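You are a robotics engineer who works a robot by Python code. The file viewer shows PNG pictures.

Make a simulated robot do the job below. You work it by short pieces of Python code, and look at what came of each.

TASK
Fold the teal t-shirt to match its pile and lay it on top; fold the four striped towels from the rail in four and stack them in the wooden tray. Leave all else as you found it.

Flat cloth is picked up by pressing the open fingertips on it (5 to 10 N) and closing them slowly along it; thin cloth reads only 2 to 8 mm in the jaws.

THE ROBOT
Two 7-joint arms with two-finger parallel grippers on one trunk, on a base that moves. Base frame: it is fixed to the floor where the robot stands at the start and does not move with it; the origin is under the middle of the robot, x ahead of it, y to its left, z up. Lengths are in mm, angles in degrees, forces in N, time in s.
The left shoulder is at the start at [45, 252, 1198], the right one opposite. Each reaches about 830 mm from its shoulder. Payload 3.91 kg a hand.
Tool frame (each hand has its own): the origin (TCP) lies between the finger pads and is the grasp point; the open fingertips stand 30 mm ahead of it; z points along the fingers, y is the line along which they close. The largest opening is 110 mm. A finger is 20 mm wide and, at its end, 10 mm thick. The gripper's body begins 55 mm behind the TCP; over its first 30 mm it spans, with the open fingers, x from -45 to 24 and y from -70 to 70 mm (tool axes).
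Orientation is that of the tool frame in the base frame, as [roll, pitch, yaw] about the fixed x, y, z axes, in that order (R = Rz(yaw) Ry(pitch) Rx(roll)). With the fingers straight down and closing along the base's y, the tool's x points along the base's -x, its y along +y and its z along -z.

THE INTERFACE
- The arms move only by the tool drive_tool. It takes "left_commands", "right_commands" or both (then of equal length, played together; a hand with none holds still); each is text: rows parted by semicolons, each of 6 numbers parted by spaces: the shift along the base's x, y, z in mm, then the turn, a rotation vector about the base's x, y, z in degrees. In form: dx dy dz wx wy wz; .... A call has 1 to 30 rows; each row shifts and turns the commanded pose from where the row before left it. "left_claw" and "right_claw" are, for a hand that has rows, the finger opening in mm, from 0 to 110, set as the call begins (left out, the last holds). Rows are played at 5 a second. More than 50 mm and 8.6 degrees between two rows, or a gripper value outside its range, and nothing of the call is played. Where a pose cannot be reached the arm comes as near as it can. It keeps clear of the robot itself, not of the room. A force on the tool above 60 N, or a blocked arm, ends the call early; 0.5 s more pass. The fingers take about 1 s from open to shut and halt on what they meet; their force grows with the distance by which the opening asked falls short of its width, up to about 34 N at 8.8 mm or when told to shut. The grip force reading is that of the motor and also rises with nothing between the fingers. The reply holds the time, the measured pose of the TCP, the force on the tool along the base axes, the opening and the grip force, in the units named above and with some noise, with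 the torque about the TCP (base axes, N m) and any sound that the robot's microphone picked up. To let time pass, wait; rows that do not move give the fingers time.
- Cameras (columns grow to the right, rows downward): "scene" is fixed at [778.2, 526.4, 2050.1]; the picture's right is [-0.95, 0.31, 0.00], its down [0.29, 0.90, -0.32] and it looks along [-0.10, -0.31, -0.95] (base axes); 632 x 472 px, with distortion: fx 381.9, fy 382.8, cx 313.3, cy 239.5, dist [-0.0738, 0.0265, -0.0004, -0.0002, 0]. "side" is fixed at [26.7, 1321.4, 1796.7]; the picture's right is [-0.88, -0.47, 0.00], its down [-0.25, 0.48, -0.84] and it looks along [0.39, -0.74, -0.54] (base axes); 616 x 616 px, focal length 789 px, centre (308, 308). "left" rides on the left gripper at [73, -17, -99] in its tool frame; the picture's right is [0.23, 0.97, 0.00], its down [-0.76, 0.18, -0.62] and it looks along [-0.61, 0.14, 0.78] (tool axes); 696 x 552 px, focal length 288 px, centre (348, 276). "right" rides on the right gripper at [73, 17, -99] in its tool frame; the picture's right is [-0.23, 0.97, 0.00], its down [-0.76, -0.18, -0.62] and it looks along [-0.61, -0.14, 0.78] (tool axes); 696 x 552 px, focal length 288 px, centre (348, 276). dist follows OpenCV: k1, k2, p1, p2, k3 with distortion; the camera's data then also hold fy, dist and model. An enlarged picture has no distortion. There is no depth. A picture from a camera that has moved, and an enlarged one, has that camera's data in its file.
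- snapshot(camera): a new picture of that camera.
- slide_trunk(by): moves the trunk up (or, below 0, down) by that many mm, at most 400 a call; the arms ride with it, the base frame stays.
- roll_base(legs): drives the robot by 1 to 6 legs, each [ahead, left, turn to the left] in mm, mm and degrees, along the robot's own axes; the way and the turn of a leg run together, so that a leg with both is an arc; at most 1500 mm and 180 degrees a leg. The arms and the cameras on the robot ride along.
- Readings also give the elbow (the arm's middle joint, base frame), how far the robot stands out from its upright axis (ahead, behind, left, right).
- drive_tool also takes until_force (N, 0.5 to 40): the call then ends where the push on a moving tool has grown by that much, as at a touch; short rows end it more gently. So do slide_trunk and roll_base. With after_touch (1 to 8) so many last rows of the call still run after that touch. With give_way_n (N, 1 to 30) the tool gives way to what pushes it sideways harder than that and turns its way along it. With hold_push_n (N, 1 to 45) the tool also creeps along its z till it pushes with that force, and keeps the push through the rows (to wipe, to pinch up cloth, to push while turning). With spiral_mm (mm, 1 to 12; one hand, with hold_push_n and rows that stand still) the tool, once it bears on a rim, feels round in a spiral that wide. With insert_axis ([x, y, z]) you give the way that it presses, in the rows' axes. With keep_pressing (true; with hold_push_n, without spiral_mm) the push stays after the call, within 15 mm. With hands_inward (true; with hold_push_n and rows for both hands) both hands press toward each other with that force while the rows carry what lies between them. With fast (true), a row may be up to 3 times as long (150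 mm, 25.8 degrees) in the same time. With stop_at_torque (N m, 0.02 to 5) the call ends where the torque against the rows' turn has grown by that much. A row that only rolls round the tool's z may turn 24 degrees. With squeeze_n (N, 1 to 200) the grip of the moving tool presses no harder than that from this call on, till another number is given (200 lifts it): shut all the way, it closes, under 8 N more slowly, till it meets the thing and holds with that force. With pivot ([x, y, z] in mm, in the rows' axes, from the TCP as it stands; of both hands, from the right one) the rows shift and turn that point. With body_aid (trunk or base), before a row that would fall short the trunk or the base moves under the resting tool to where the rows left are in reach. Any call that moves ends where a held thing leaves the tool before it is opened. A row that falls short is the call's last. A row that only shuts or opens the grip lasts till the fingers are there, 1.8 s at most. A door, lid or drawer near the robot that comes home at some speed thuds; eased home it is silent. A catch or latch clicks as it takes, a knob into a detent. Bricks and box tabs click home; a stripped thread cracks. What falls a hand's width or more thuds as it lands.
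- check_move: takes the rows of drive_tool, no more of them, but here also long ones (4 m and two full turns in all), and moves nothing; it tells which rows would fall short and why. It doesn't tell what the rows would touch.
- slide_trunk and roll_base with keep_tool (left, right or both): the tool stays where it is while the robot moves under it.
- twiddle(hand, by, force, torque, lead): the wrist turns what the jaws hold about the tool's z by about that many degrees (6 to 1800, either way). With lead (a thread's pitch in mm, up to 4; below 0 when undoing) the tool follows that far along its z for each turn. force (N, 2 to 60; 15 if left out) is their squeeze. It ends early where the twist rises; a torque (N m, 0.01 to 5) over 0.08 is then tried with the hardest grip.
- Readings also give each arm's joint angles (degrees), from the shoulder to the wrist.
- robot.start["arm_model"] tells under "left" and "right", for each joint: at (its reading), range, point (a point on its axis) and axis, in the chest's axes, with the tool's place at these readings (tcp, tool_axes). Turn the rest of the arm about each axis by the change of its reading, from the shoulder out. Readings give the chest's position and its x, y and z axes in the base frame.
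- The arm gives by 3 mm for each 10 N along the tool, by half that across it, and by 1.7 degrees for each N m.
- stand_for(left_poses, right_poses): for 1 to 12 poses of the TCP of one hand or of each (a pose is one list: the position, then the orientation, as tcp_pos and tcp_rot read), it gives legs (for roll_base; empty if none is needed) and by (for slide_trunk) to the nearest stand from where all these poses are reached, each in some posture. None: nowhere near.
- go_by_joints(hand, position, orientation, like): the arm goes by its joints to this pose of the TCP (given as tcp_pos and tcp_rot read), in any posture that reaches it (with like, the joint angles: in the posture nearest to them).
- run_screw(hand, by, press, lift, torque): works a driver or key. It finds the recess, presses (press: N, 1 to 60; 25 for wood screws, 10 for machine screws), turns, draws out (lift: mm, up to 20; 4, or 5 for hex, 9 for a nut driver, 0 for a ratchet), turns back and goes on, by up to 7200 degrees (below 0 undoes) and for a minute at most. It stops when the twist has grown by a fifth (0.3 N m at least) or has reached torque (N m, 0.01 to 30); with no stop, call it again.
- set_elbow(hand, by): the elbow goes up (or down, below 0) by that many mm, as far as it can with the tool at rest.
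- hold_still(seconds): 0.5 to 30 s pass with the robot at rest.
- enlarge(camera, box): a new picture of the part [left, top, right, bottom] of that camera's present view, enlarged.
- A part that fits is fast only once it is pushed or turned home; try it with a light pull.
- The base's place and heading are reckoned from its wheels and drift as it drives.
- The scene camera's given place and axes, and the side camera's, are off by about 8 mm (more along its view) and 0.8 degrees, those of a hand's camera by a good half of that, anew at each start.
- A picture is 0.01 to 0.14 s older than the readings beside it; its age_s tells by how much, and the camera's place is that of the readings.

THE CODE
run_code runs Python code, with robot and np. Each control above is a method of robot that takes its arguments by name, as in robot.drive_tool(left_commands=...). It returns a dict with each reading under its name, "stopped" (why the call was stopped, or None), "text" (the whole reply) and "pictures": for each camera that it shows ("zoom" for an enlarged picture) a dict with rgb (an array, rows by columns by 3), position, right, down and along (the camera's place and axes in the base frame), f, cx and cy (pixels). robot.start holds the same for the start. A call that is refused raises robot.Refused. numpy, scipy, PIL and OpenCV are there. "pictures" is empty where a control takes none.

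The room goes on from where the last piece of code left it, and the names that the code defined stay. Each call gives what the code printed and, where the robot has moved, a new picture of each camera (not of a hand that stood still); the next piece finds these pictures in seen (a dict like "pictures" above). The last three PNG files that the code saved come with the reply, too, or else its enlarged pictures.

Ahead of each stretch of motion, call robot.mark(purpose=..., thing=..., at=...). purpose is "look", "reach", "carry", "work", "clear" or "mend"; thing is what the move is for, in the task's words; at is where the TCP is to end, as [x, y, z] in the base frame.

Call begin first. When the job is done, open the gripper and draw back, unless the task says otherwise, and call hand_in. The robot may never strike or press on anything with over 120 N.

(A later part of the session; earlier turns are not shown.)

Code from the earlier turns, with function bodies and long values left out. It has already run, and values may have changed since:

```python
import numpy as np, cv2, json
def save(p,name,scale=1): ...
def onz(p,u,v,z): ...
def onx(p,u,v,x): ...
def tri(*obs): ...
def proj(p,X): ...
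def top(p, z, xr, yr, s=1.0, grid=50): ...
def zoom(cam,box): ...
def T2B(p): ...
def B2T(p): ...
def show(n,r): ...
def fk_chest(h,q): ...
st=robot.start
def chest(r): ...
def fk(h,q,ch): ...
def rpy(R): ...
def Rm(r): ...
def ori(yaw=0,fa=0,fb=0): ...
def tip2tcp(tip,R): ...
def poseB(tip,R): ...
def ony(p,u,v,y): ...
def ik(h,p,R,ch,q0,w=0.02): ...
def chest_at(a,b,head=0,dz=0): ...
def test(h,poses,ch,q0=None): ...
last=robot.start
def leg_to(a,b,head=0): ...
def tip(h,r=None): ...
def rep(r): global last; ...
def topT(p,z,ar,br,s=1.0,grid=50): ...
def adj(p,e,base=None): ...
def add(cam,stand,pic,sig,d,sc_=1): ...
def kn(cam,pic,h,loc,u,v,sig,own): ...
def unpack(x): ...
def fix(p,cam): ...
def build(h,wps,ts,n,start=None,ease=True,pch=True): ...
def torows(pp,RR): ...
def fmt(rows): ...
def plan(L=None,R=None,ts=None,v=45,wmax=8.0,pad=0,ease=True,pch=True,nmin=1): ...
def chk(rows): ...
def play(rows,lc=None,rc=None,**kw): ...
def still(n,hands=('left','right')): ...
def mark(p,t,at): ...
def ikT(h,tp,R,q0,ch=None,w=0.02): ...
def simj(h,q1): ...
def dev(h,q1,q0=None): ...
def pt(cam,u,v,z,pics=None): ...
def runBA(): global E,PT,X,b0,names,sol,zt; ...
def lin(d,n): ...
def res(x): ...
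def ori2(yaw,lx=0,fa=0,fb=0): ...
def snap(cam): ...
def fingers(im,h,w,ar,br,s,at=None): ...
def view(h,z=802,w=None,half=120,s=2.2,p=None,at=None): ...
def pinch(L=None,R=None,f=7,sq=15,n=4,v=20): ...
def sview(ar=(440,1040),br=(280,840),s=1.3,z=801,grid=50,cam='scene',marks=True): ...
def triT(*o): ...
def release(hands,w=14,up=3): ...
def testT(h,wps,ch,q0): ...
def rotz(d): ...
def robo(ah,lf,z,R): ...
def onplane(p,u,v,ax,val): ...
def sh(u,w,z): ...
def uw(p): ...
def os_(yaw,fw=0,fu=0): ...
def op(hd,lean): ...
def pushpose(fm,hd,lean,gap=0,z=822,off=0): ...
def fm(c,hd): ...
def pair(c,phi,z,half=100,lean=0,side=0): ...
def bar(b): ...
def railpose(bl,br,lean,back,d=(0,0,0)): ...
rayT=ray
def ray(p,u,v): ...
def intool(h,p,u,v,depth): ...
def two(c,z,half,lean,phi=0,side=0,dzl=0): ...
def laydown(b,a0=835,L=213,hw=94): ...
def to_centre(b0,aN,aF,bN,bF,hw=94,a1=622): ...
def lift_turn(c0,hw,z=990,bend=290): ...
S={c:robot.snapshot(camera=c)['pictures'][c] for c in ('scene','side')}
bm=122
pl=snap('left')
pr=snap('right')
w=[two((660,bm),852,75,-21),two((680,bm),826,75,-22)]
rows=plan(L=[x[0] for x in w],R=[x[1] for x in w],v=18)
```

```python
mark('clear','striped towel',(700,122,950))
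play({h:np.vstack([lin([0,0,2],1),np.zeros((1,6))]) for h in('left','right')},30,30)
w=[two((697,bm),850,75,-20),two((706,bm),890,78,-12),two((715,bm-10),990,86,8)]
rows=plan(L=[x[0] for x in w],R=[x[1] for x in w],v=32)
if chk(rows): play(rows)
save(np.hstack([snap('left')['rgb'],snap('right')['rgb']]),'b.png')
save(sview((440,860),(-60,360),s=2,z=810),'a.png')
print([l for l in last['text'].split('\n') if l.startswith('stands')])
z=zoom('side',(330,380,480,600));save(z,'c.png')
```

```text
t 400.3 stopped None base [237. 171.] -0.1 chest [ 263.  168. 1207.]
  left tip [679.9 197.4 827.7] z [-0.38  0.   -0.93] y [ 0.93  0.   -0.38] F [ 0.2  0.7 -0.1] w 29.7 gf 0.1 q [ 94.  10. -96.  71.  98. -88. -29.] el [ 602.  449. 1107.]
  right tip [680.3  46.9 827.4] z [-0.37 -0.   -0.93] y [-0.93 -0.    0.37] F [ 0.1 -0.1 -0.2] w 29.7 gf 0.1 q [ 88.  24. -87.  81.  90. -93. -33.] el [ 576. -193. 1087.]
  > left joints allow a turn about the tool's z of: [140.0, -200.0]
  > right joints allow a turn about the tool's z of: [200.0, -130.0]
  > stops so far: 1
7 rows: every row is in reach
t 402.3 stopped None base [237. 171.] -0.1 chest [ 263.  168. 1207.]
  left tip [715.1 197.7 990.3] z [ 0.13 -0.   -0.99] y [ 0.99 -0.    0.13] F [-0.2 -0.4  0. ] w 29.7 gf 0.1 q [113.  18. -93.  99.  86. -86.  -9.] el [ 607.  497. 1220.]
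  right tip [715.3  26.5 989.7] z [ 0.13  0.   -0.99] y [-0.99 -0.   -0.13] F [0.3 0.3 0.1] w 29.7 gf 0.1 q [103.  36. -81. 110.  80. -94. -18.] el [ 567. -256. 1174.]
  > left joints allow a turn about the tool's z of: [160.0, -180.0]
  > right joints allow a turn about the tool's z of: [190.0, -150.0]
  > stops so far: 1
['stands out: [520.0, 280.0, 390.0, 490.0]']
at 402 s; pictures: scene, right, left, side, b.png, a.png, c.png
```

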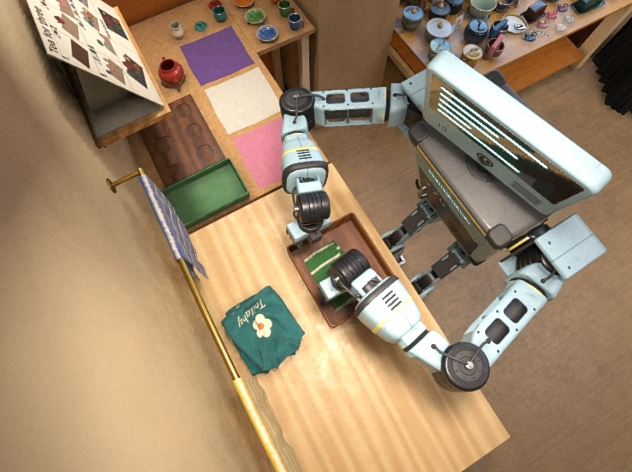

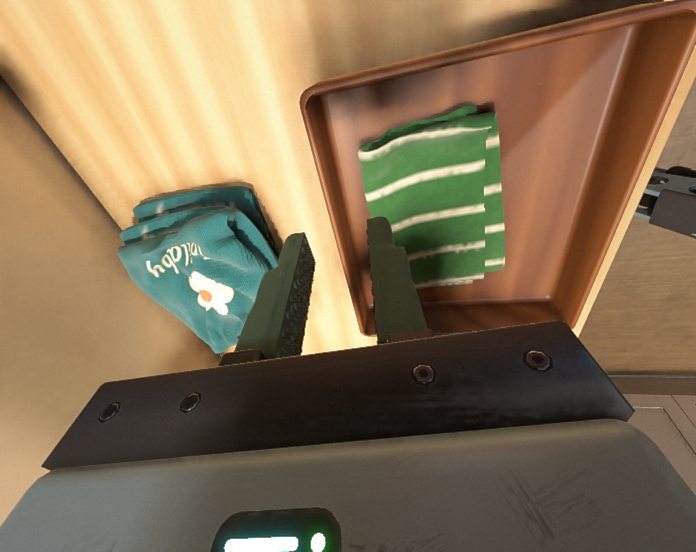

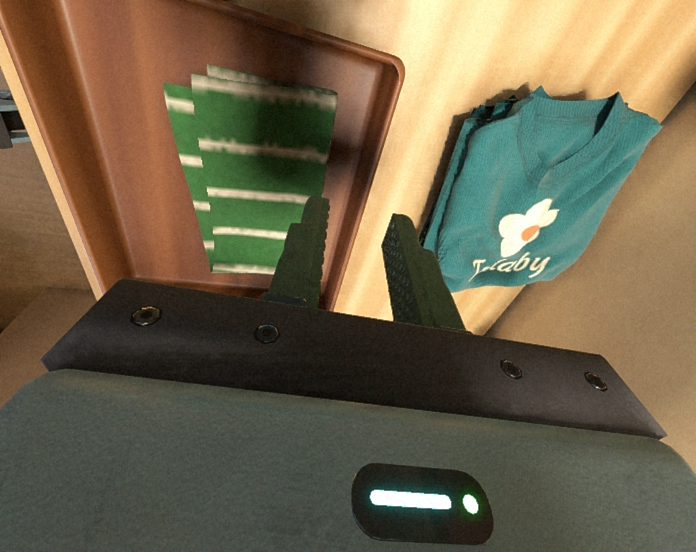

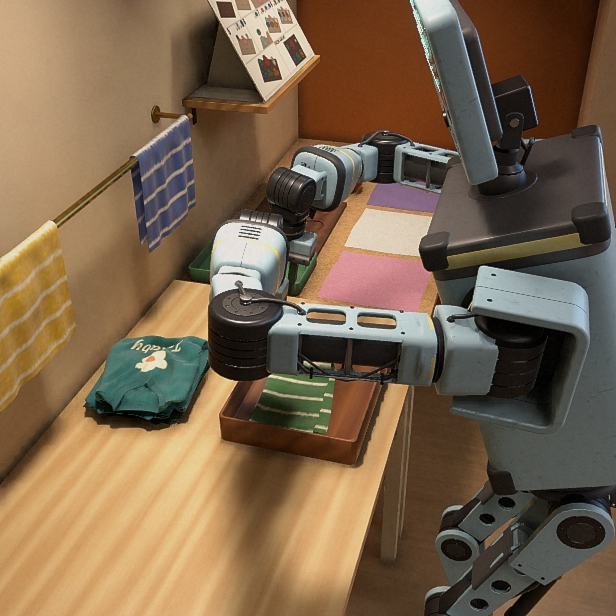

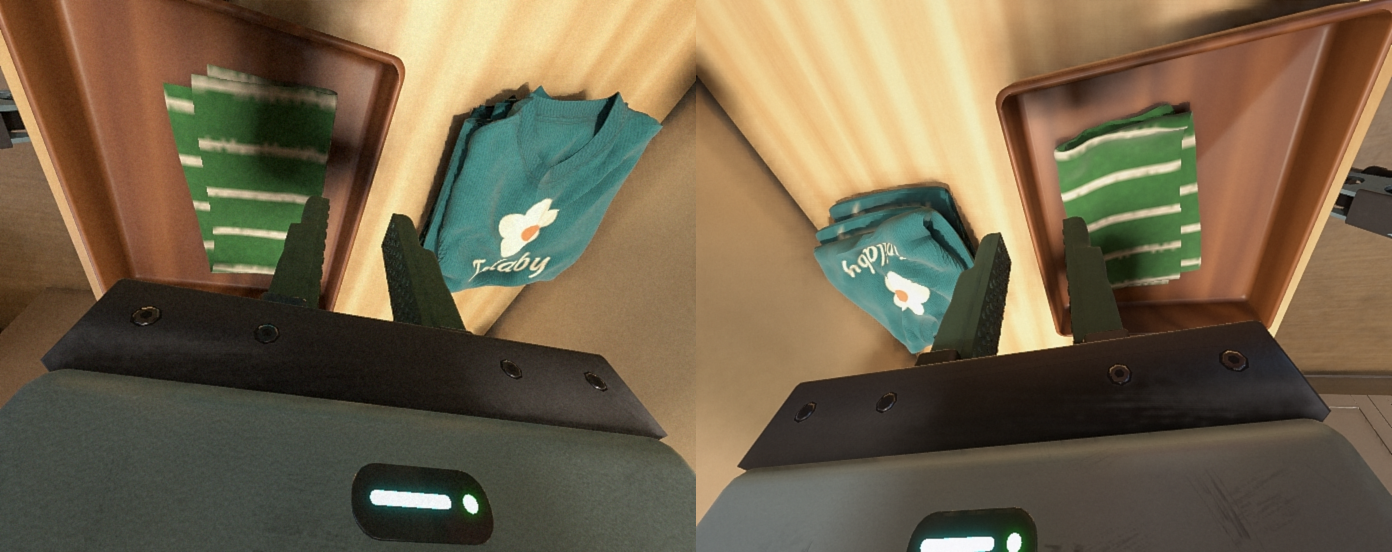

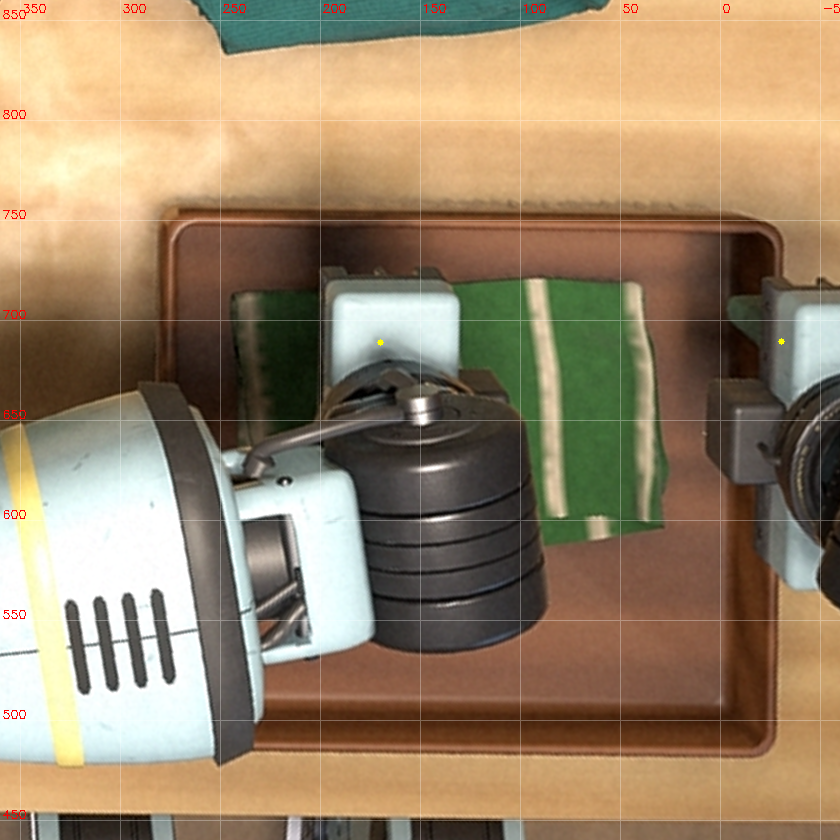

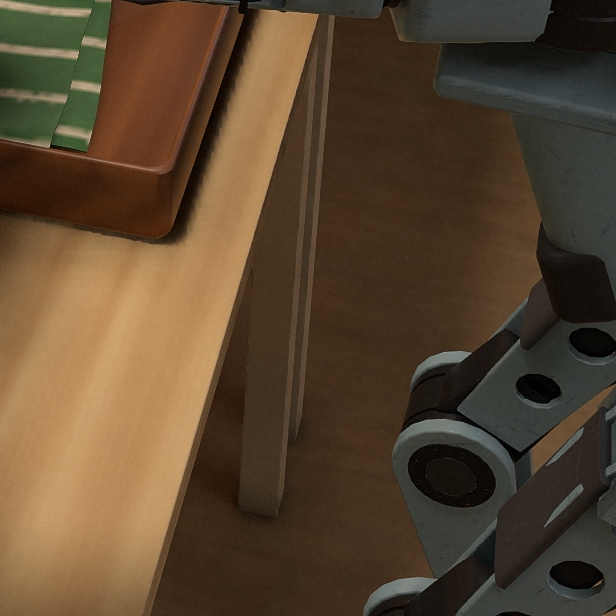

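```python
zf=fix(z,'side')
def onz(p,u,v,zz):
    o,d=rayT(p,u,v);return (o+d*(zz-o[2])/d[2]).round(0)
def ona(p,u,v,aa):
    o,d=rayT(p,u,v);return (o+d*(aa-o[0])/d[0]).round(0)
for u,v in[(279,516),(238,510),(285,488),(297,441)]: print(onz(zf,u,v,0))
zb=fix(zoom('side',(110,80,230,260)),'side');save(zb,'a.png')
zs=fix(zoom('scene',(90,140,250,300)),'scene');save(zs,'b.png')
print(last['chest position'],last['trunk'] if 'trunk' in last else [k for k in last.keys()])
for ba,bb in[(240,-10),(245,0),(210,-60)]:
  for lean in(48,55):
    print('base',ba,bb,'lean',lean)
    L,R=railpose(-18,-206,lean,0)
    ch=chest_at(ba,bb,0,dz=1207-chest(st)[0][2])
    testT('left',[L],ch,last['left_joint angles']);testT('right',[R],ch,last['right_joint angles'])
```

```text
[ 468. -181.    0.]
[ 509. -178.    0.]
[ 468. -217.    0.]
[ 467. -280.    0.]
[224.8, 217.1, 1207.0] ['stopped', 'text', 'time', 'left_tcp_pos', 'left_tcp_rot', 'left_force', 'left_moment', 'left_grip_width', 'left_grip_force', 'left_joint angles', 'left_elbow', 'right_tcp_pos', 'right_tcp_rot', 'right_force', 'right_moment', 'right_grip_width', 'right_grip_force', 'right_joint angles', 'right_elbow', "left joints allow a turn about the tool's z of", "right joints allow a turn about the tool's z of", 'trunk travel left (down, up)', 'robot x, y, heading', 'stands out', 'chest position', 'chest axes', 'stops so far', 'pictures']
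base 240 -10 lean 48
  left [1004.  -18. 1221.] err 0.1 [128. -11. -96.  27.  76. -64. -47.] elbow [ 590.  148. 1298.] d 636
  right [1001. -206. 1220.] err 0.0 [122.  24. -81.  62.  63. -70. -50.] elbow [ 593. -369. 1272.] d 580
base 240 -10 lean 55
  left [1004.  -18. 1221.] err 0.0 [128.  -4. -99.  44.  66. -61. -33.] elbow [ 599.  188. 1301.] d 616
  right [1001. -206. 1220.] err 0.0 [120.  27. -82.  70.  56. -66. -43.] elbow [ 588. -389. 1261.] d 559
base 245 0 lean 48
  left [1004.  -18. 1221.] err 0.1 [128. -12. -96.  27.  75. -65. -46.] elbow [ 593.  153. 1298.] d 636
  right [1001. -206. 1220.] err 0.0 [122.  26. -80.  64.  63. -70. -50.] elbow [ 595. -370. 1270.] d 575
base 245 0 lean 55
  left [1004.  -18. 1221.] err 0.0 [129.  -5. -99.  44.  66. -62. -32.] elbow [ 602.  192. 1302.] d 616
  right [1001. -206. 1220.] err 0.0 [120.  29. -81.  72.  56. -66. -43.] elbow [ 589. -389. 1259.] d 553
base 210 -60 lean 48
  left [1004.  -18. 1221.] err 1.8 [126. -14. -95.  11.  80. -61. -61.] elbow [ 559.   85. 1287.] d 643
  right [1001. -206. 1220.] err 0.0 [123.  11. -83.  44.  65. -66. -54.] elbow [ 577. -347. 1281.] d 616
base 210 -60 lean 55
  left [1004.  -18. 1221.] err 0.0 [127.  -1. -98.  38.  69. -57. -41.] elbow [ 573.  154. 1294.] d 624
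  right [1001. -206. 1220.] err 0.0 [122.  16. -84.  56.  57. -62. -45.] elbow [ 575. -376. 1270.] d 594
at 402 s; pictures: a.png, b.png
```

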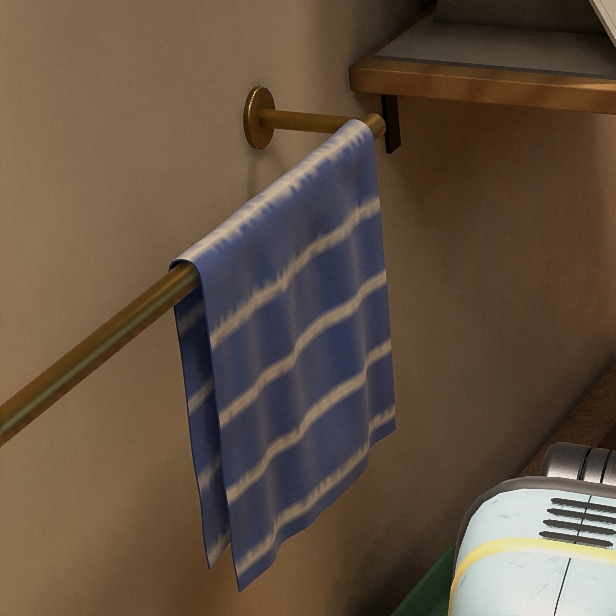

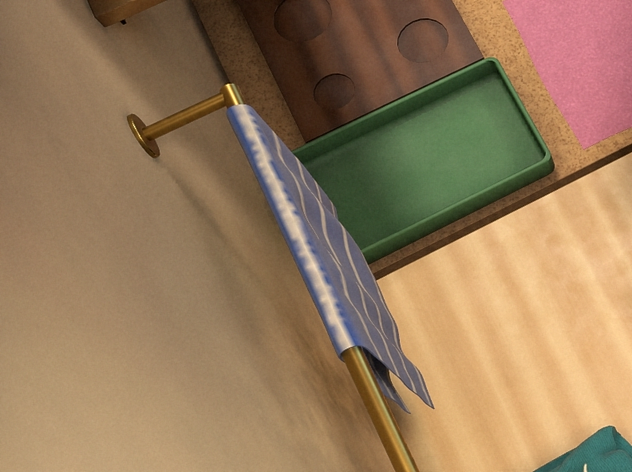

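```python
print('front hem',triT((zb,240,591),(zs,433,408)))
print('back hem',triT((zb,210,568),(zs,408,413)))
print('near edge top',triT((zb,186,259),(zs,349,348)))
print('far edge top',triT((zb,359,119),(zs,238,105)))
print('bracket',triT((zb,378,122),(zs,231,92)))
z1=fix(zoom('side',(170,0,340,130)),'side');z2=fix(zoom('scene',(0,0,200,160)),'scene')
save(z1,'a.png');save(z2,'b.png')
```

```text
front hem (array([ 996.3,    9. , 1019.6]), [0.0, 0.0])
back hem (array([1016.9,    5.1, 1030.4]), [0.4, 0.4])
near edge top (array([1005. ,    5.8, 1228.4]), [0.3, 0.3])
far edge top (array([ 999.7, -230.9, 1230.5]), [0.3, 0.3])
bracket (array([1000. , -254.6, 1220. ]), [2.0, 2.0])
at 402 s; pictures: a.png, b.png
```

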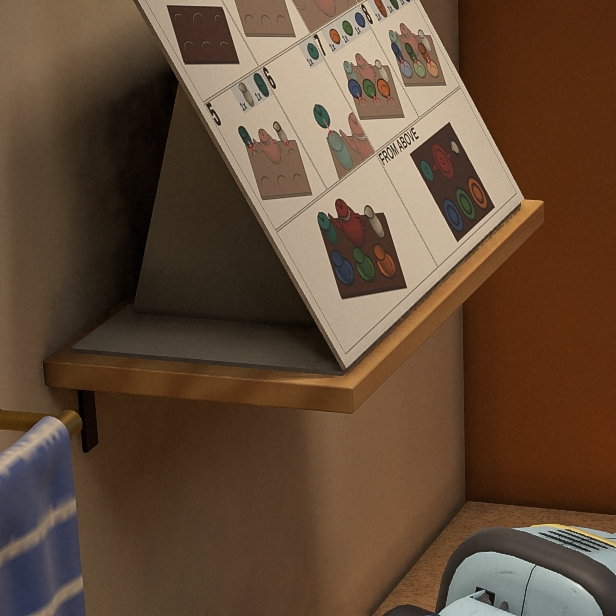

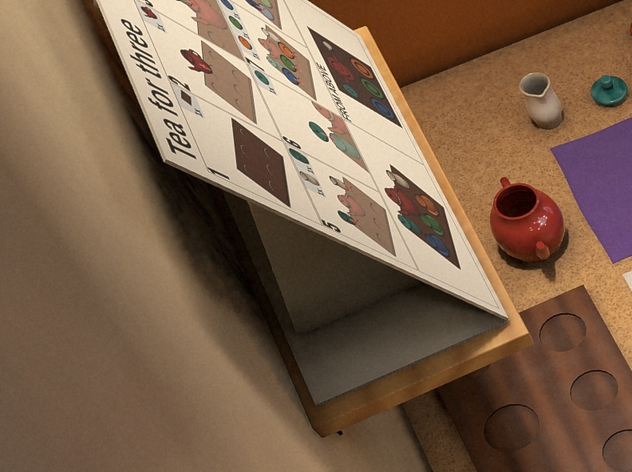

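```python
print('shelf front top corner',triT((z1,354,376),(z2,529,334)))
print('shelf back corner',triT((z1,44,362),(z2,312,409)))
print('card bottom',triT((z1,345,367),(z2,508,320)))
for ba,bb in[(248,8)]:
  for lean in(48,52):
    print('base',ba,bb,'lean',lean)
    ch=chest_at(ba,bb,0,dz=1207-chest(st)[0][2])
    w=[two((800,-110),1150,94,30),two((900,-118),1245,94,45),railpose(-29,-216,lean,45),railpose(-29,-216,lean,0),two((985,-122),1248,94,lean),two((925,-110),1325,94,50),two((855,-80),1385,94,52),two((815,0),1330,94,42)]
    testT('left',[x[0] for x in w],ch,last['left_joint angles']);testT('right',[x[1] for x in w],ch,last['right_joint angles'])
```

```text
shelf front top corner (array([ 864.7, -382.9, 1215.7]), [2.9, 2.9])
shelf back corner (array([1079.2, -412.8, 1201.7]), [7.3, 7.3])
card bottom (array([ 877.1, -408.2, 1213.3]), [1.0, 1.0])
base 248 8 lean 48
  left [ 800.  -16. 1150.] err 0.0 [129.   9. -89.  88.  79. -89. -11.] elbow [ 608.  280. 1308.] d 504
  left [ 900.  -24. 1245.] err 0.0 [134.   2. -91.  66.  71. -81. -24.] elbow [ 597.  240. 1337.] d 570
  left [ 971.  -29. 1251.] err 0.0 [131.  -9. -91.  40.  70. -72. -38.] elbow [ 595.  181. 1318.] d 622
  left [1004.  -29. 1221.] err 0.0 [127. -18. -91.  17.  71. -65. -50.] elbow [ 586.  126. 1290.] d 642
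  left [ 985.  -28. 1248.] err 0.0 [130. -12. -91.  31.  71. -70. -43.] elbow [ 592.  160. 1311.] d 633
  left [ 925.  -16. 1325.] err 0.0 [139.  -2. -88.  52.  72. -79. -34.] elbow [ 582.  216. 1362.] d 602
  left [ 855.   14. 1385.] err 0.0 [146.   7. -85.  69.  75. -87. -28.] elbow [ 560.  271. 1401.] d 561
  left [ 815.   94. 1330.] err 0.0 [144.  22. -84.  88.  82. -92. -25.] elbow [ 556.  359. 1381.] d 504
  right [ 800. -204. 1150.] err 0.0 [116.  45. -74. 108.  74. -95. -29.] elbow [ 547. -458. 1238.] d 423
  right [ 900. -212. 1245.] err 0.0 [123.  38. -74.  90.  65. -86. -41.] elbow [ 564. -426. 1270.] d 495
  right [ 968. -216. 1250.] err 0.0 [122.  31. -75.  74.  62. -77. -49.] elbow [ 584. -392. 1272.] d 549
  right [1001. -216. 1220.] err 0.0 [119.  28. -76.  66.  61. -72. -52.] elbow [ 595. -374. 1259.] d 571
  right [ 985. -216. 1248.] err 0.0 [122.  29. -75.  68.  62. -76. -51.] elbow [ 590. -379. 1272.] d 564
  right [ 925. -204. 1325.] err 0.0 [129.  31. -72.  78.  65. -85. -47.] elbow [ 572. -393. 1308.] d 536
  right [ 855. -174. 1385.] err 0.0 [136.  31. -70.  86.  68. -94. -40.] elbow [ 557. -392. 1342.] d 509
  right [ 815.  -94. 1330.] err 0.0 [ 134.   23.  -71.   89.   74. -101.  -28.] elbow [ 577. -347. 1342.] d 499
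base 248 8 lean 52
  left [ 800.  -16. 1150.] err 0.0 [129.   9. -89.  88.  79. -89. -11.] elbow [ 608.  280. 1308.] d 504
  left [ 900.  -24. 1245.] err 0.0 [134.   2. -91.  66.  71. -81. -24.] elbow [ 597.  240. 1337.] d 570
  left [ 969.  -29. 1249.] err 0.0 [131.  -5. -93.  49.  66. -70. -31.] elbow [ 599.  200. 1319.] d 608
  left [1004.  -29. 1221.] err 0.0 [127. -11. -94.  33.  67. -64. -39.] elbow [ 599.  165. 1294.] d 630
  left [ 985.  -28. 1248.] err 0.0 [130.  -8. -93.  41.  67. -68. -36.] elbow [ 598.  183. 1313.] d 621
  left [ 925.  -16. 1325.] err 0.0 [139.  -2. -89.  52.  72. -79. -34.] elbow [ 581.  216. 1363.] d 602
  left [ 855.   14. 1385.] err 0.0 [146.   7. -85.  69.  75. -87. -28.] elbow [ 559.  271. 1402.] d 561
  left [ 815.   94. 1330.] err 0.0 [144.  22. -84.  88.  82. -92. -25.] elbow [ 556.  359. 1381.] d 504
  right [ 800. -204. 1150.] err 0.0 [116.  45. -74. 108.  74. -95. -29.] elbow [ 547. -458. 1238.] d 423
  right [ 900. -212. 1245.] err 0.0 [123.  38. -74.  90.  65. -86. -41.] elbow [ 564. -426. 1270.] d 495
  right [ 966. -216. 1247.] err 0.0 [121.  34. -75.  79.  58. -75. -45.] elbow [ 579. -405. 1264.] d 533
  right [1001. -216. 1220.] err 0.0 [118.  30. -76.  70.  57. -69. -48.] elbow [ 591. -385. 1252.] d 558
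  right [ 985. -216. 1248.] err 0.0 [121.  31. -75.  73.  59. -73. -48.] elbow [ 586. -390. 1265.] d 551
  right [ 925. -204. 1325.] err 0.0 [129.  31. -72.  78.  65. -85. -47.] elbow [ 572. -393. 1308.] d 536
  right [ 855. -174. 1385.] err 0.0 [136.  31. -70.  86.  68. -94. -40.] elbow [ 557. -392. 1342.] d 509
  right [ 815.  -94. 1330.] err 0.0 [ 134.   23.  -71.   89.   74. -101.  -28.] elbow [ 577. -347. 1342.] d 499
at 402 s; pictures: none, as the robot has not moved
```

```python
L,R=railpose(-29,-216,50,45)
mark('reach','striped towel',(L[0]+R[0])/2)
rep(robot.roll_base(legs=[leg_to(250,10,0)]))
w=[two((800,-100),1170,92,32),two((895,-118),1255,94,46),(L,R)]
rows=plan(L=[x[0] for x in w],R=[x[1] for x in w],v=45)
if chk(rows): play(rows,16,16)
pl=snap('left');pr=snap('right')
zl=fix(zoom('left',(200,40,520,340)),'left');zr=fix(zoom('right',(170,40,490,340)),'right')
save(zl,'a.png');save(zr,'b.png')
```

```text
t 404.7 stopped None base [250.  12.] -0.2 chest [ 276.   10. 1207.]
  left tip [727.5  39.5 990.5] z [ 0.13 -0.   -0.99] y [ 0.99 -0.    0.13] F [-0.1 -0.3  0.1] w 29.7 gf 0.1 q [113.  19. -93. 100.  86. -86.  -9.] el [ 620.  339. 1220.]
  right tip [ 727.1 -132.2  989.8] z [ 0.13 -0.   -0.99] y [-0.99 -0.   -0.13] F [0.2 0.4 0.4] w 29.7 gf 0.1 q [103.  36. -81. 110.  80. -94. -18.] el [ 579. -415. 1174.]
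  > stops so far: 1
11 rows: every row is in reach
t 408.0 stopped None base [250.  12.] -0.2 chest [ 276.   11. 1207.]
  left tip [ 970.6  -28.  1249.8] z [ 0.77  0.   -0.64] y [ 0.64 -0.    0.77] F [ 0.2 -1.2  0.4] w 17.6 gf 0.0 q [130.  -7. -90.  45.  66. -72. -34.] el [ 601.  194. 1315.]
  right tip [ 966.7 -215.7 1249. ] z [ 0.77  0.   -0.64] y [-0.64 -0.   -0.77] F [ 0.5  0.1 -0.3] w 17.6 gf 0.1 q [120.  33. -74.  77.  60. -77. -48.] el [ 582. -398. 1265.]
  > left joints allow a turn about the tool's z of: [140.0, -220.0]
  > right joints allow a turn about the tool's z of: [270.0, -130.0]
  > stops so far: 1
at 408 s; pictures: scene, right, left, side, a.png, b.png
```

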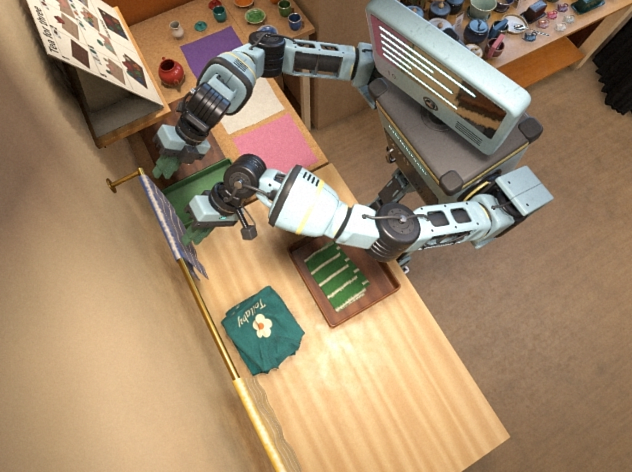

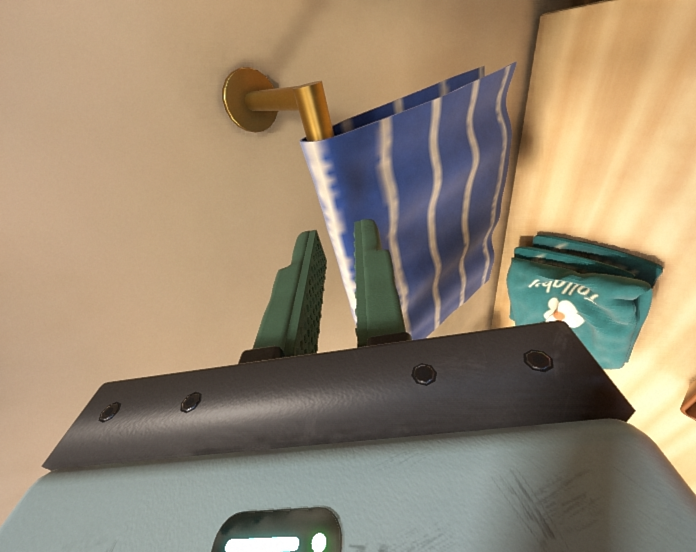

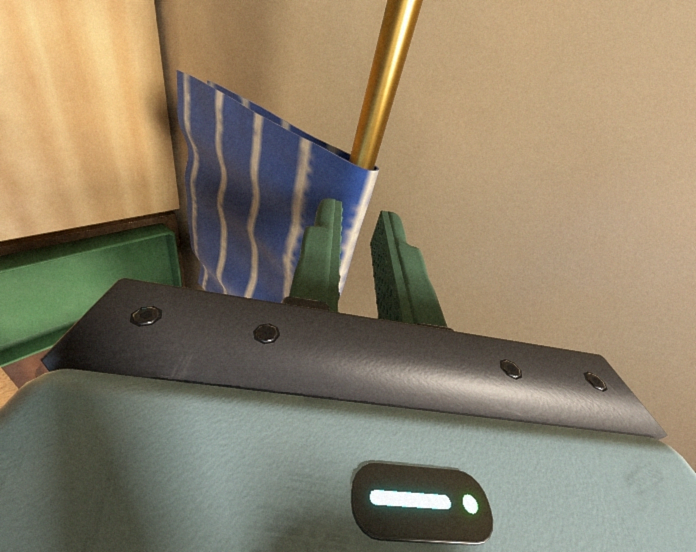

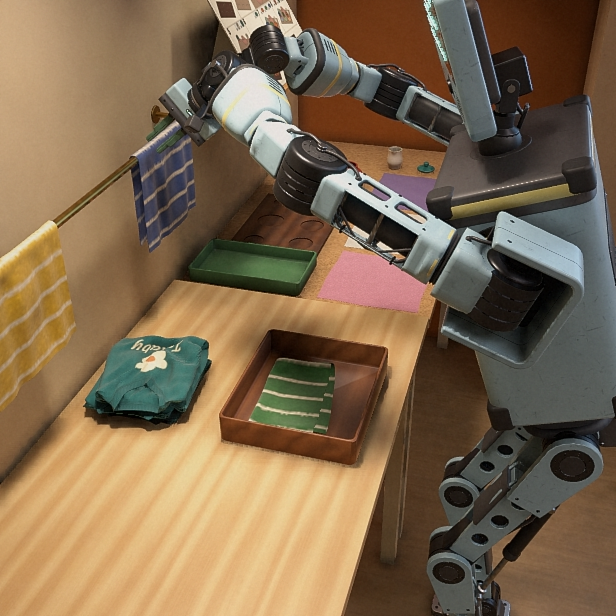

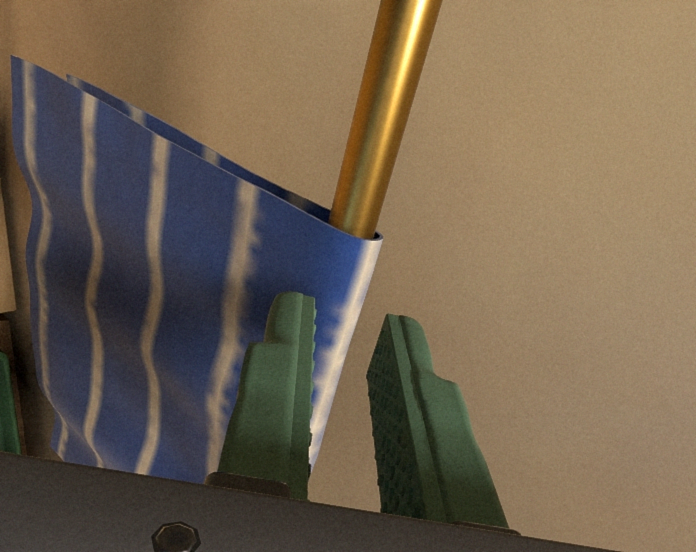

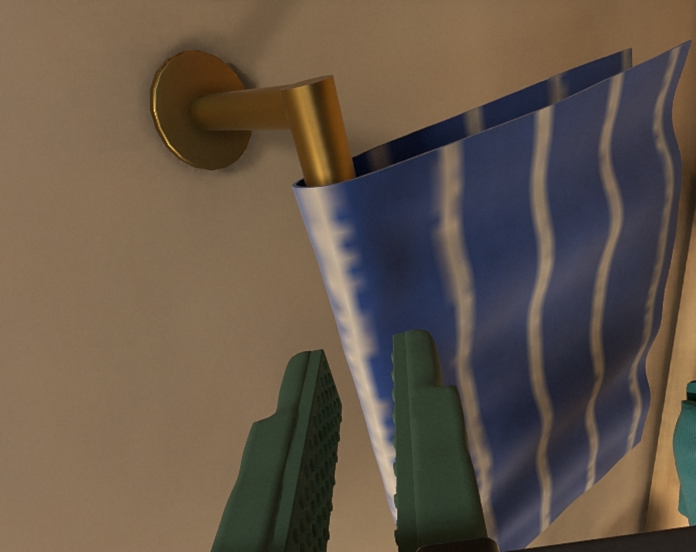

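```python
print('L bar',intool('left',zl,330,218,45),intool('left',zl,375,232,45))
print('L bar far',intool('left',zl,381,3,45),intool('left',zl,441,3,45))
print('L edge',intool('left',zl,354,237,37))
print('R bar',intool('right',zr,305,183,45),intool('right',zr,355,172,45))
print('R edge',intool('right',zr,330,184,37))
# fingertip centres as seen
print(intool('left',zl,314,297,0),intool('left',zl,387,314,0))
print(intool('right',zr,324,349,0),intool('right',zr,394,335,0))
```

```text
L bar (array([1000. ,  -11.4, 1214.9]), array([16.5, -7.9, 45. ])) (array([1009.7,  -12.6, 1226.4]), array([15.2,  7.2, 45. ]))
L bar far (array([1000.9,   42.9, 1216.1]), array([70.7, -6.4, 45. ])) (array([1010.4,   46. , 1227.5]), array([73.9,  8.5, 45. ]))
L edge (array([ 999. ,  -13. , 1226.1]), array([14.8,  0.1, 37. ]))
R bar (array([1008.1, -256.6, 1228.1]), array([ 41. , -10.5,  45. ])) (array([ 998.3, -256.2, 1216.4]), array([40.6,  4.8, 45. ]))
R edge (array([ 996.6, -256.3, 1226.9]), array([40.7, -2.2, 37. ]))
(array([ 963.8,  -18.3, 1241.7]), array([  9.7, -10.5,  -0. ])) (array([ 976.5,  -18.9, 1256.9]), array([9.1, 9.2, 0. ]))
(array([ 973.2, -225. , 1256.7]), array([  9.4, -10.1,  -0. ])) (array([ 961. , -225. , 1242.1]), array([9.2, 8.9, 0. ]))
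at 408 s; pictures: none, as the robot has not moved
```

```python
def barpinch(pL,pR,lean,back=9,f=6):
    RL=ori(-90,lean);RR=ori(90,lean)
    mark('reach','striped towel',(np.array(pL)+pR)/2)
    return pinch(L=[(np.array(pL)-22*RL[:,2],RL),(np.array(pL)-back*RL[:,2],RL)],R=[(np.array(pR)-22*RR[:,2],RR),(np.array(pR)-back*RR[:,2],RR)],f=f,sq=15,v=16)
barpinch((1004.8,-39,1220.8),(1003,-230,1222),50)
zl=fix(zoom('left',(200,40,520,340)),'left');zr=fix(zoom('right',(170,40,490,340)),'right')
save(np.hstack([zl['rgb'],zr['rgb']]),'a.png')
```

```text
t 409.2 stopped None base [250.  12.] -0.2 chest [ 276.   11. 1207.]
  left tip [ 993.4  -39.9 1228.5] z [ 0.76 -0.   -0.65] y [0.65 0.   0.76] F [ 0.2 -1.2  0.6] w 17.6 gf 0.1 q [127. -14. -89.  30.  66. -68. -41.] el [ 596.  154. 1296.]
  right tip [ 995.8 -230.5 1227.7] z [ 0.77 -0.   -0.64] y [-0.64  0.   -0.77] F [ 0.4  0.3 -0.4] w 17.6 gf 0.0 q [118.  31. -74.  70.  59. -72. -51.] el [ 589. -388. 1254.]
  > left hand out of reach, approached as far as the arm can: row 4 (row 4: the arm would meet the robot's body; short by 4.0 mm and 0.0 degrees)
  > left joints allow a turn about the tool's z of: [30.0, -210.0]
  > right joints allow a turn about the tool's z of: [280.0, -120.0]
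  > stops so far: 1
t 410.6 stopped stopped in row 4 (right hand): the arm was blocked; the commanded pose is now the measured one base [250.  12.] -0.2 chest [ 276.   11. 1207.]
  left tip [1000.5  -37.8 1225.2] z [ 0.76 -0.   -0.65] y [0.65 0.   0.76] F [ 0.5 -1.1  0.5] w 17.6 gf 0.1 q [126. -16. -89.  26.  66. -66. -44.] el [ 594.  144. 1292.]
  right tip [1002.5 -229.9 1221.5] z [ 0.77 -0.   -0.64] y [-0.64  0.   -0.77] F [ 0.3  0.4 -0.4] w 17.6 gf 0.1 q [118.  30. -74.  68.  59. -71. -52.] el [ 592. -385. 1252.]
  > left joints allow a turn about the tool's z of: [130.0, -220.0]
  > right joints allow a turn about the tool's z of: [280.0, -120.0]
  > the left upper arm leant on something, up to 40 N
  > hardest press of base, trunk or arm so far: 39 N
  > stops so far: 2
  > stopped in row 4 (right hand): the arm was blocked; the commanded pose is now the measured one
t 412.1 stopped stopped in row 1 (right hand): the arm was blocked; the commanded pose is now the measured one base [250.  12.] -0.2 chest [ 275.   11. 1207.]
  left tip [1002.3  -34.6 1225.5] z [ 0.76 -0.   -0.64] y [0.64 0.01 0.76] F [-0.  -1.2  0.6] w 0.0 gf 26.8 q [126. -16. -89.  25.  66. -66. -44.] el [ 594.  143. 1292.]
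  right tip [1002.4 -229.3 1222.8] z [ 0.77 -0.01 -0.64] y [-0.64  0.   -0.77] F [-1.5 -0.1  1. ] w 0.0 gf 17.6 q [118.  30. -74.  68.  58. -71. -52.] el [ 592. -384. 1252.]
  > left joints allow a turn about the tool's z of: [120.0, -220.0]
  > right joints allow a turn about the tool's z of: [280.0, -120.0]
  > the left upper arm leant on something, up to 56 N
  > hardest press of base, trunk or arm so far: 55 N
  > stops so far: 3
  > stopped in row 1 (right hand): the arm was blocked; the commanded pose is now the measured one
at 412 s; hardest press of base, trunk or arm so far: 55 N; pictures: scene, right, left, side, a.png
```

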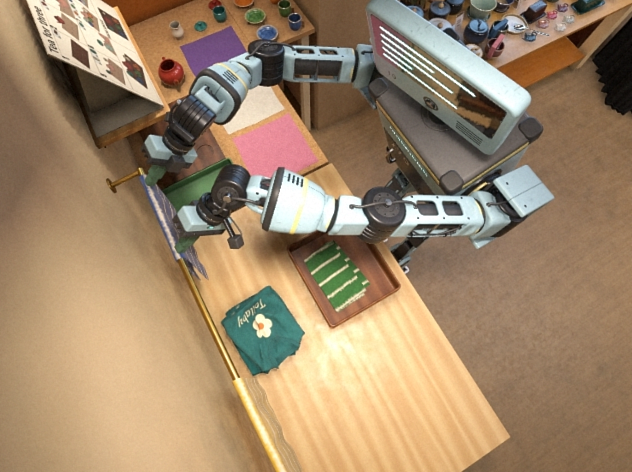

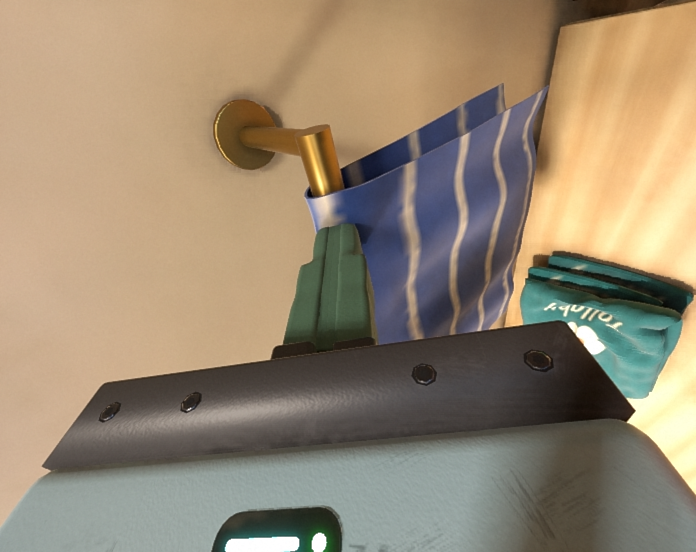

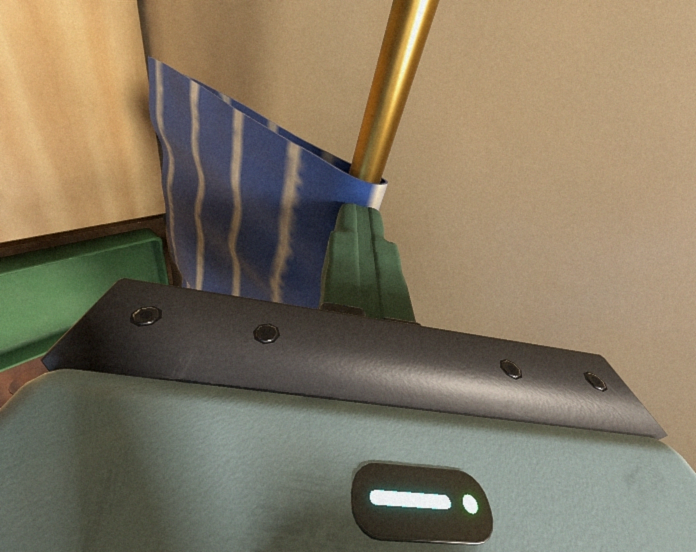

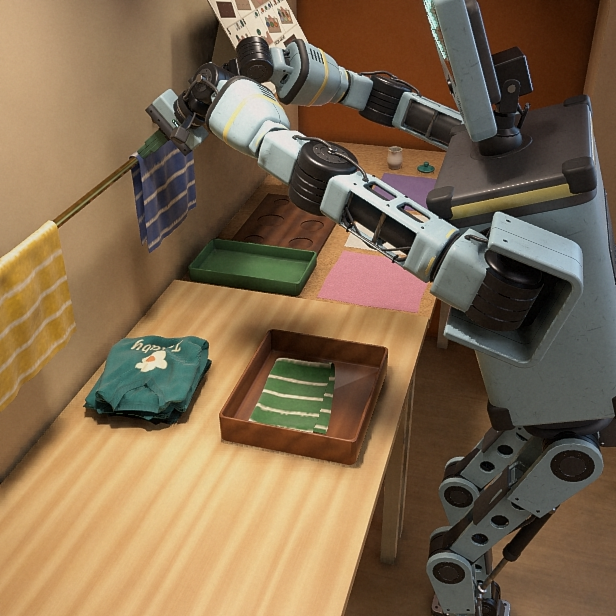

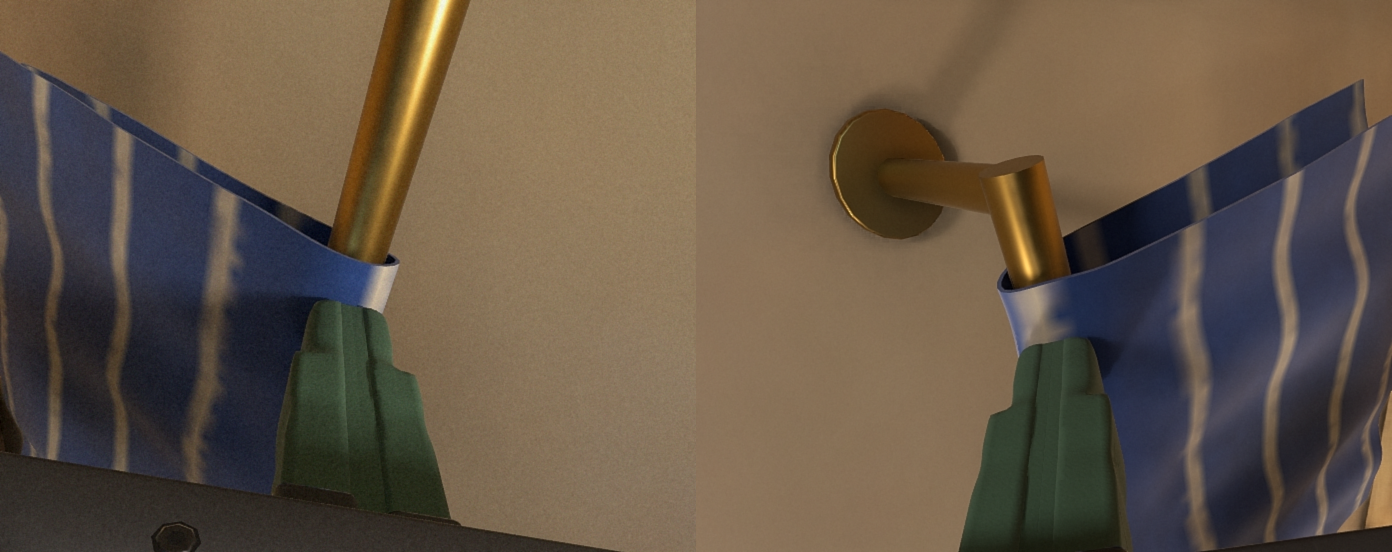

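```python
RL=ori(-90,50);RR=ori(90,50);pL=np.array((1004.8,-39,1220.8));pR=np.array((1003,-230,1222))
mark('mend','striped towel',(pL+pR)/2-40*RL[:,2])
rows=plan(L=[(pL+[0,6,0]-42*RL[:,2],RL)],R=[(pR-42*RR[:,2],RR)],v=20)
if chk(rows): play(rows,16,16)
for ba,bb,hd in[(250,12,-12),(250,12,-15),(245,5,-12)]:
    print('base',ba,bb,hd)
    ch=chest_at(ba,bb,hd,dz=1207-chest(st)[0][2])
    w=[((pL+5*RL[:,2],RL),(pR+5*RR[:,2],RR)),two((925,-120),1325,95,50),two((855,-90),1385,95,52),two((815,-20),1330,95,42)]
    testT('left',[x[0] for x in w],ch,last['left_joint angles']);testT('right',[x[1] for x in w],ch,last['right_joint angles'])
```

```text
2 rows: every row is in reach
t 413.3 stopped None base [250.  12.] -0.2 chest [ 276.   11. 1207.]
  left tip [ 972.9  -32.  1247.8] z [ 0.77  0.   -0.64] y [0.64 0.   0.77] F [ 0.7 -1.5  0.6] w 16.1 gf 0.0 q [129.  -8. -89.  43.  65. -72. -35.] el [ 602.  187. 1311.]
  right tip [ 971.8 -230.7 1247.6] z [ 0.77  0.   -0.64] y [-0.64 -0.   -0.77] F [ 0.6  0.4 -0.4] w 16.1 gf 0.2 q [120.  34. -72.  75.  60. -76. -50.] el [ 581. -402. 1261.]
  > left joints allow a turn about the tool's z of: [130.0, -220.0]
  > right joints allow a turn about the tool's z of: [280.0, -120.0]
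  > the left upper arm leant on something, up to 7 N
  > hardest press of base, trunk or arm so far: 55 N
  > stops so far: 3
base 250 12 -12
  left [1009.  -39. 1218.] err 0.0 [127.   9. -92.  56.  61. -74. -28.] elbow [ 663.  206. 1299.] d 593
  left [ 925.  -25. 1325.] err 0.0 [139.  14. -88.  69.  67. -88. -25.] elbow [ 639.  240. 1360.] d 561
  left [ 855.    5. 1385.] err 0.0 [146.  20. -84.  82.  71. -97. -22.] elbow [ 617.  279. 1393.] d 524
  left [ 815.   75. 1330.] err 0.0 [ 144.   33.  -82.   97.   81. -102.  -18.] elbow [ 616.  352. 1368.] d 469
  right [1007. -230. 1219.] err 0.0 [119.   7. -72.  43.  62. -63. -64.] elbow [ 560. -322. 1262.] d 618
  right [ 925. -215. 1325.] err 0.0 [128.  14. -70.  62.  65. -79. -55.] elbow [ 533. -362. 1312.] d 581
  right [ 855. -185. 1385.] err 0.0 [134.  17. -67.  74.  67. -88. -47.] elbow [ 514. -374. 1344.] d 548
  right [ 815. -115. 1330.] err 0.0 [133.  11. -69.  79.  72. -96. -37.] elbow [ 529. -343. 1339.] d 533
base 250 12 -15
  left [1009.  -39. 1218.] err 0.0 [128.  15. -93.  62.  60. -76. -26.] elbow [ 676.  216. 1300.] d 581
  left [ 925.  -25. 1325.] err 0.0 [139.  19. -88.  73.  67. -90. -24.] elbow [ 652.  245. 1360.] d 549
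  left [ 855.    5. 1385.] err 0.0 [147.  24. -84.  85.  71. -99. -20.] elbow [ 629.  281. 1392.] d 514
  left [ 815.   75. 1330.] err 0.0 [ 145.   37.  -82.  100.   81. -104.  -17.] elbow [ 627.  353. 1366.] d 458
  right [1007. -230. 1219.] err 0.0 [120.  -1. -71.  33.  63. -61. -70.] elbow [ 551. -295. 1268.] d 631
  right [ 925. -215. 1325.] err 0.0 [128.   9. -69.  56.  65. -77. -58.] elbow [ 524. -349. 1314.] d 592
  right [ 855. -185. 1385.] err 0.0 [134.  13. -67.  70.  67. -86. -49.] elbow [ 503. -366. 1345.] d 558
  right [ 815. -115. 1330.] err 0.0 [132.   7. -68.  75.  72. -94. -39.] elbow [ 517. -336. 1339.] d 544
base 245 5 -12
  left [1009.  -39. 1218.] err 0.0 [127.  10. -92.  56.  61. -74. -29.] elbow [ 658.  203. 1298.] d 594
  left [ 925.  -25. 1325.] err 0.0 [138.  15. -88.  69.  67. -88. -26.] elbow [ 635.  238. 1359.] d 561
  left [ 855.    5. 1385.] err 0.0 [146.  21. -84.  82.  71. -96. -23.] elbow [ 613.  277. 1392.] d 524
  left [ 815.   75. 1330.] err 0.0 [ 144.   34.  -82.   97.   80. -101.  -19.] elbow [ 610.  350. 1367.] d 470
  right [1007. -230. 1219.] err 0.0 [119.   4. -72.  39.  62. -63. -66.] elbow [ 558. -316. 1264.] d 623
  right [ 925. -215. 1325.] err 0.0 [128.  13. -70.  60.  65. -78. -56.] elbow [ 531. -360. 1313.] d 585
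  right [ 855. -185. 1385.] err 0.0 [134.  16. -67.  72.  67. -87. -47.] elbow [ 512. -373. 1345.] d 552
  right [ 815. -115. 1330.] err 0.0 [133.  10. -69.  77.  71. -95. -37.] elbow [ 526. -342. 1339.] d 539
at 413 s; hardest press of base, trunk or arm so far: 55 N; pictures: scene, right, left, side
```

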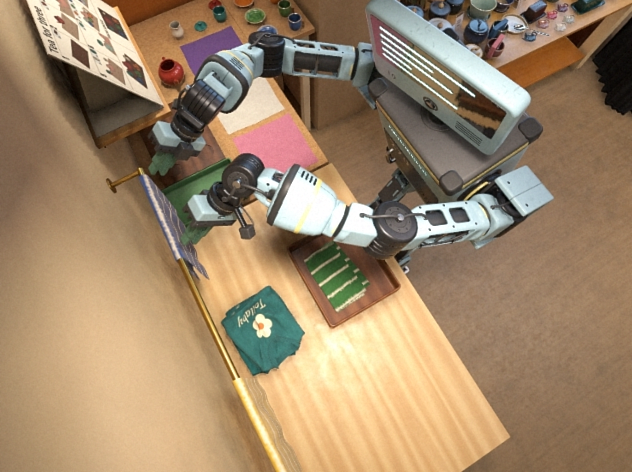

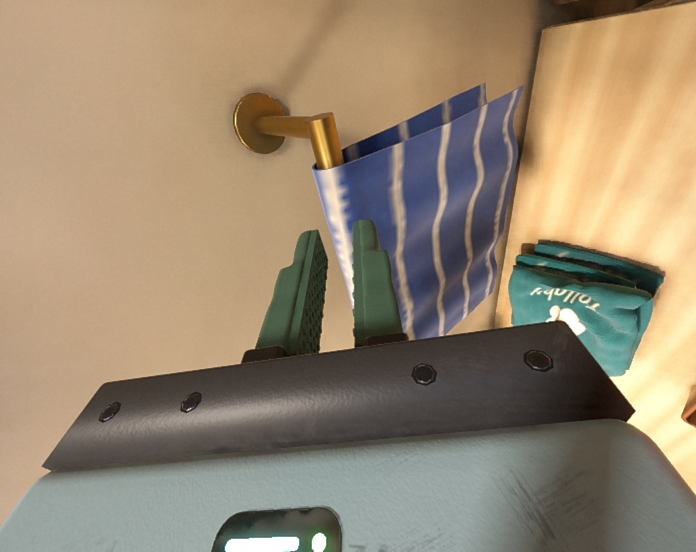

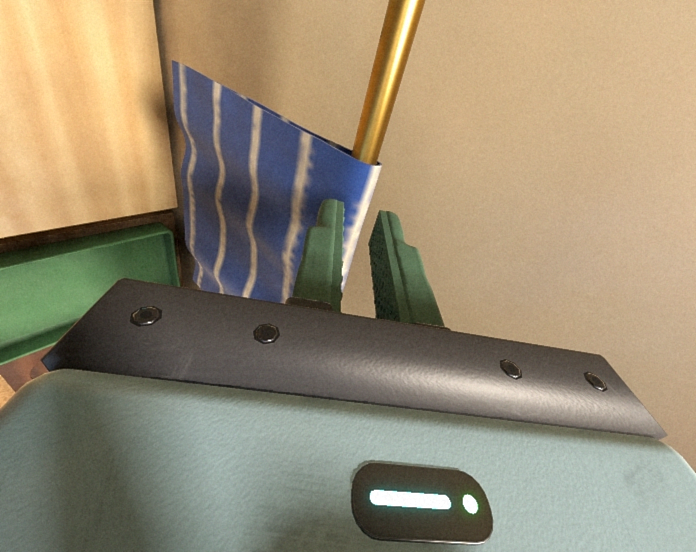

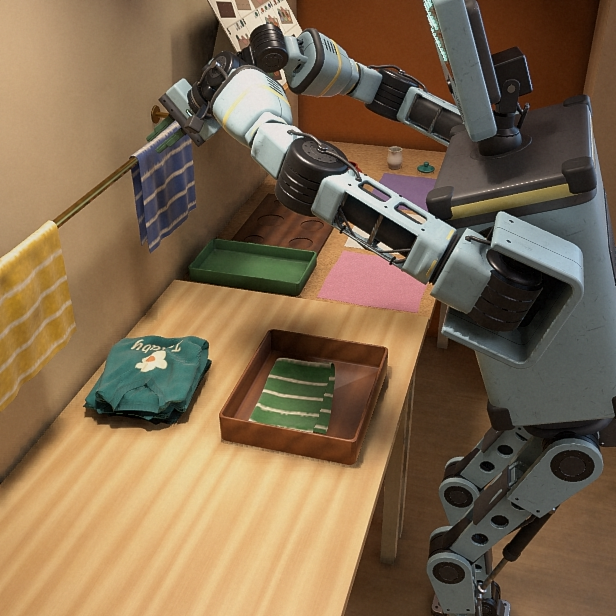

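```python
mark('mend','striped towel',(pL+pR)/2-42*RL[:,2])
rep(robot.roll_base(legs=[leg_to(250,12,-11)],keep_tool='both'))
def pinch(L=None,R=None,f=7,sq=15,n=4,v=20,over=12):
    ext=lambda W:None if W is None else W+[(np.array(W[-1][0],float)+over*W[-1][1][:,2],W[-1][1])]
    if not chk(plan(L=ext(L),R=ext(R),v=v)): print('NOT PLAYED');return None
    rows=plan(L=L,R=R,v=v);hands=tuple(rows)
    r=play(rows)
    if r['stopped'] or 'out of reach' in r['text'] or 'leant' in r['text']: print('ABORT');return None
    r=robot.drive_tool(**{h+'_commands':fmt(np.zeros((n,6))) for h in hands},hold_push_n=f)
    rep(r)
    if r['stopped'] or 'leant' in r['text']: print('ABORT');return None
    return play(still(3,hands),0 if L else None,0 if R else None,hold_push_n=f,squeeze_n=sq)
zl=fix(zoom('left',(200,40,520,340)),'left');zr=fix(zoom('right',(170,40,490,340)),'right')
save(zl,'a.png');save(zr,'b.png')
```

```text
t 415.8 stopped None base [252.  11.] -10.9 chest [ 275.    6. 1207.]
  left tip [ 973.3  -31.7 1248.1] z [ 0.77  0.   -0.64] y [0.64 0.   0.77] F [ 0.2 -1.2  0.7] w 16.1 gf 0.1 q [131.  11. -92.  64.  63. -79. -25.] el [ 653.  228. 1320.]
  right tip [ 972.3 -229.2 1247.9] z [ 0.76  0.01 -0.65] y [-0.65 -0.   -0.76] F [ 0.5  0.2 -0.3] w 16.1 gf 0.1 q [121.  15. -73.  58.  62. -70. -57.] el [ 551. -362. 1272.]
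  > hardest press of base, trunk or arm so far: 55 N
  > stops so far: 3
at 416 s; hardest press of base, trunk or arm so far: 55 N; pictures: scene, side, a.png, b.png
```

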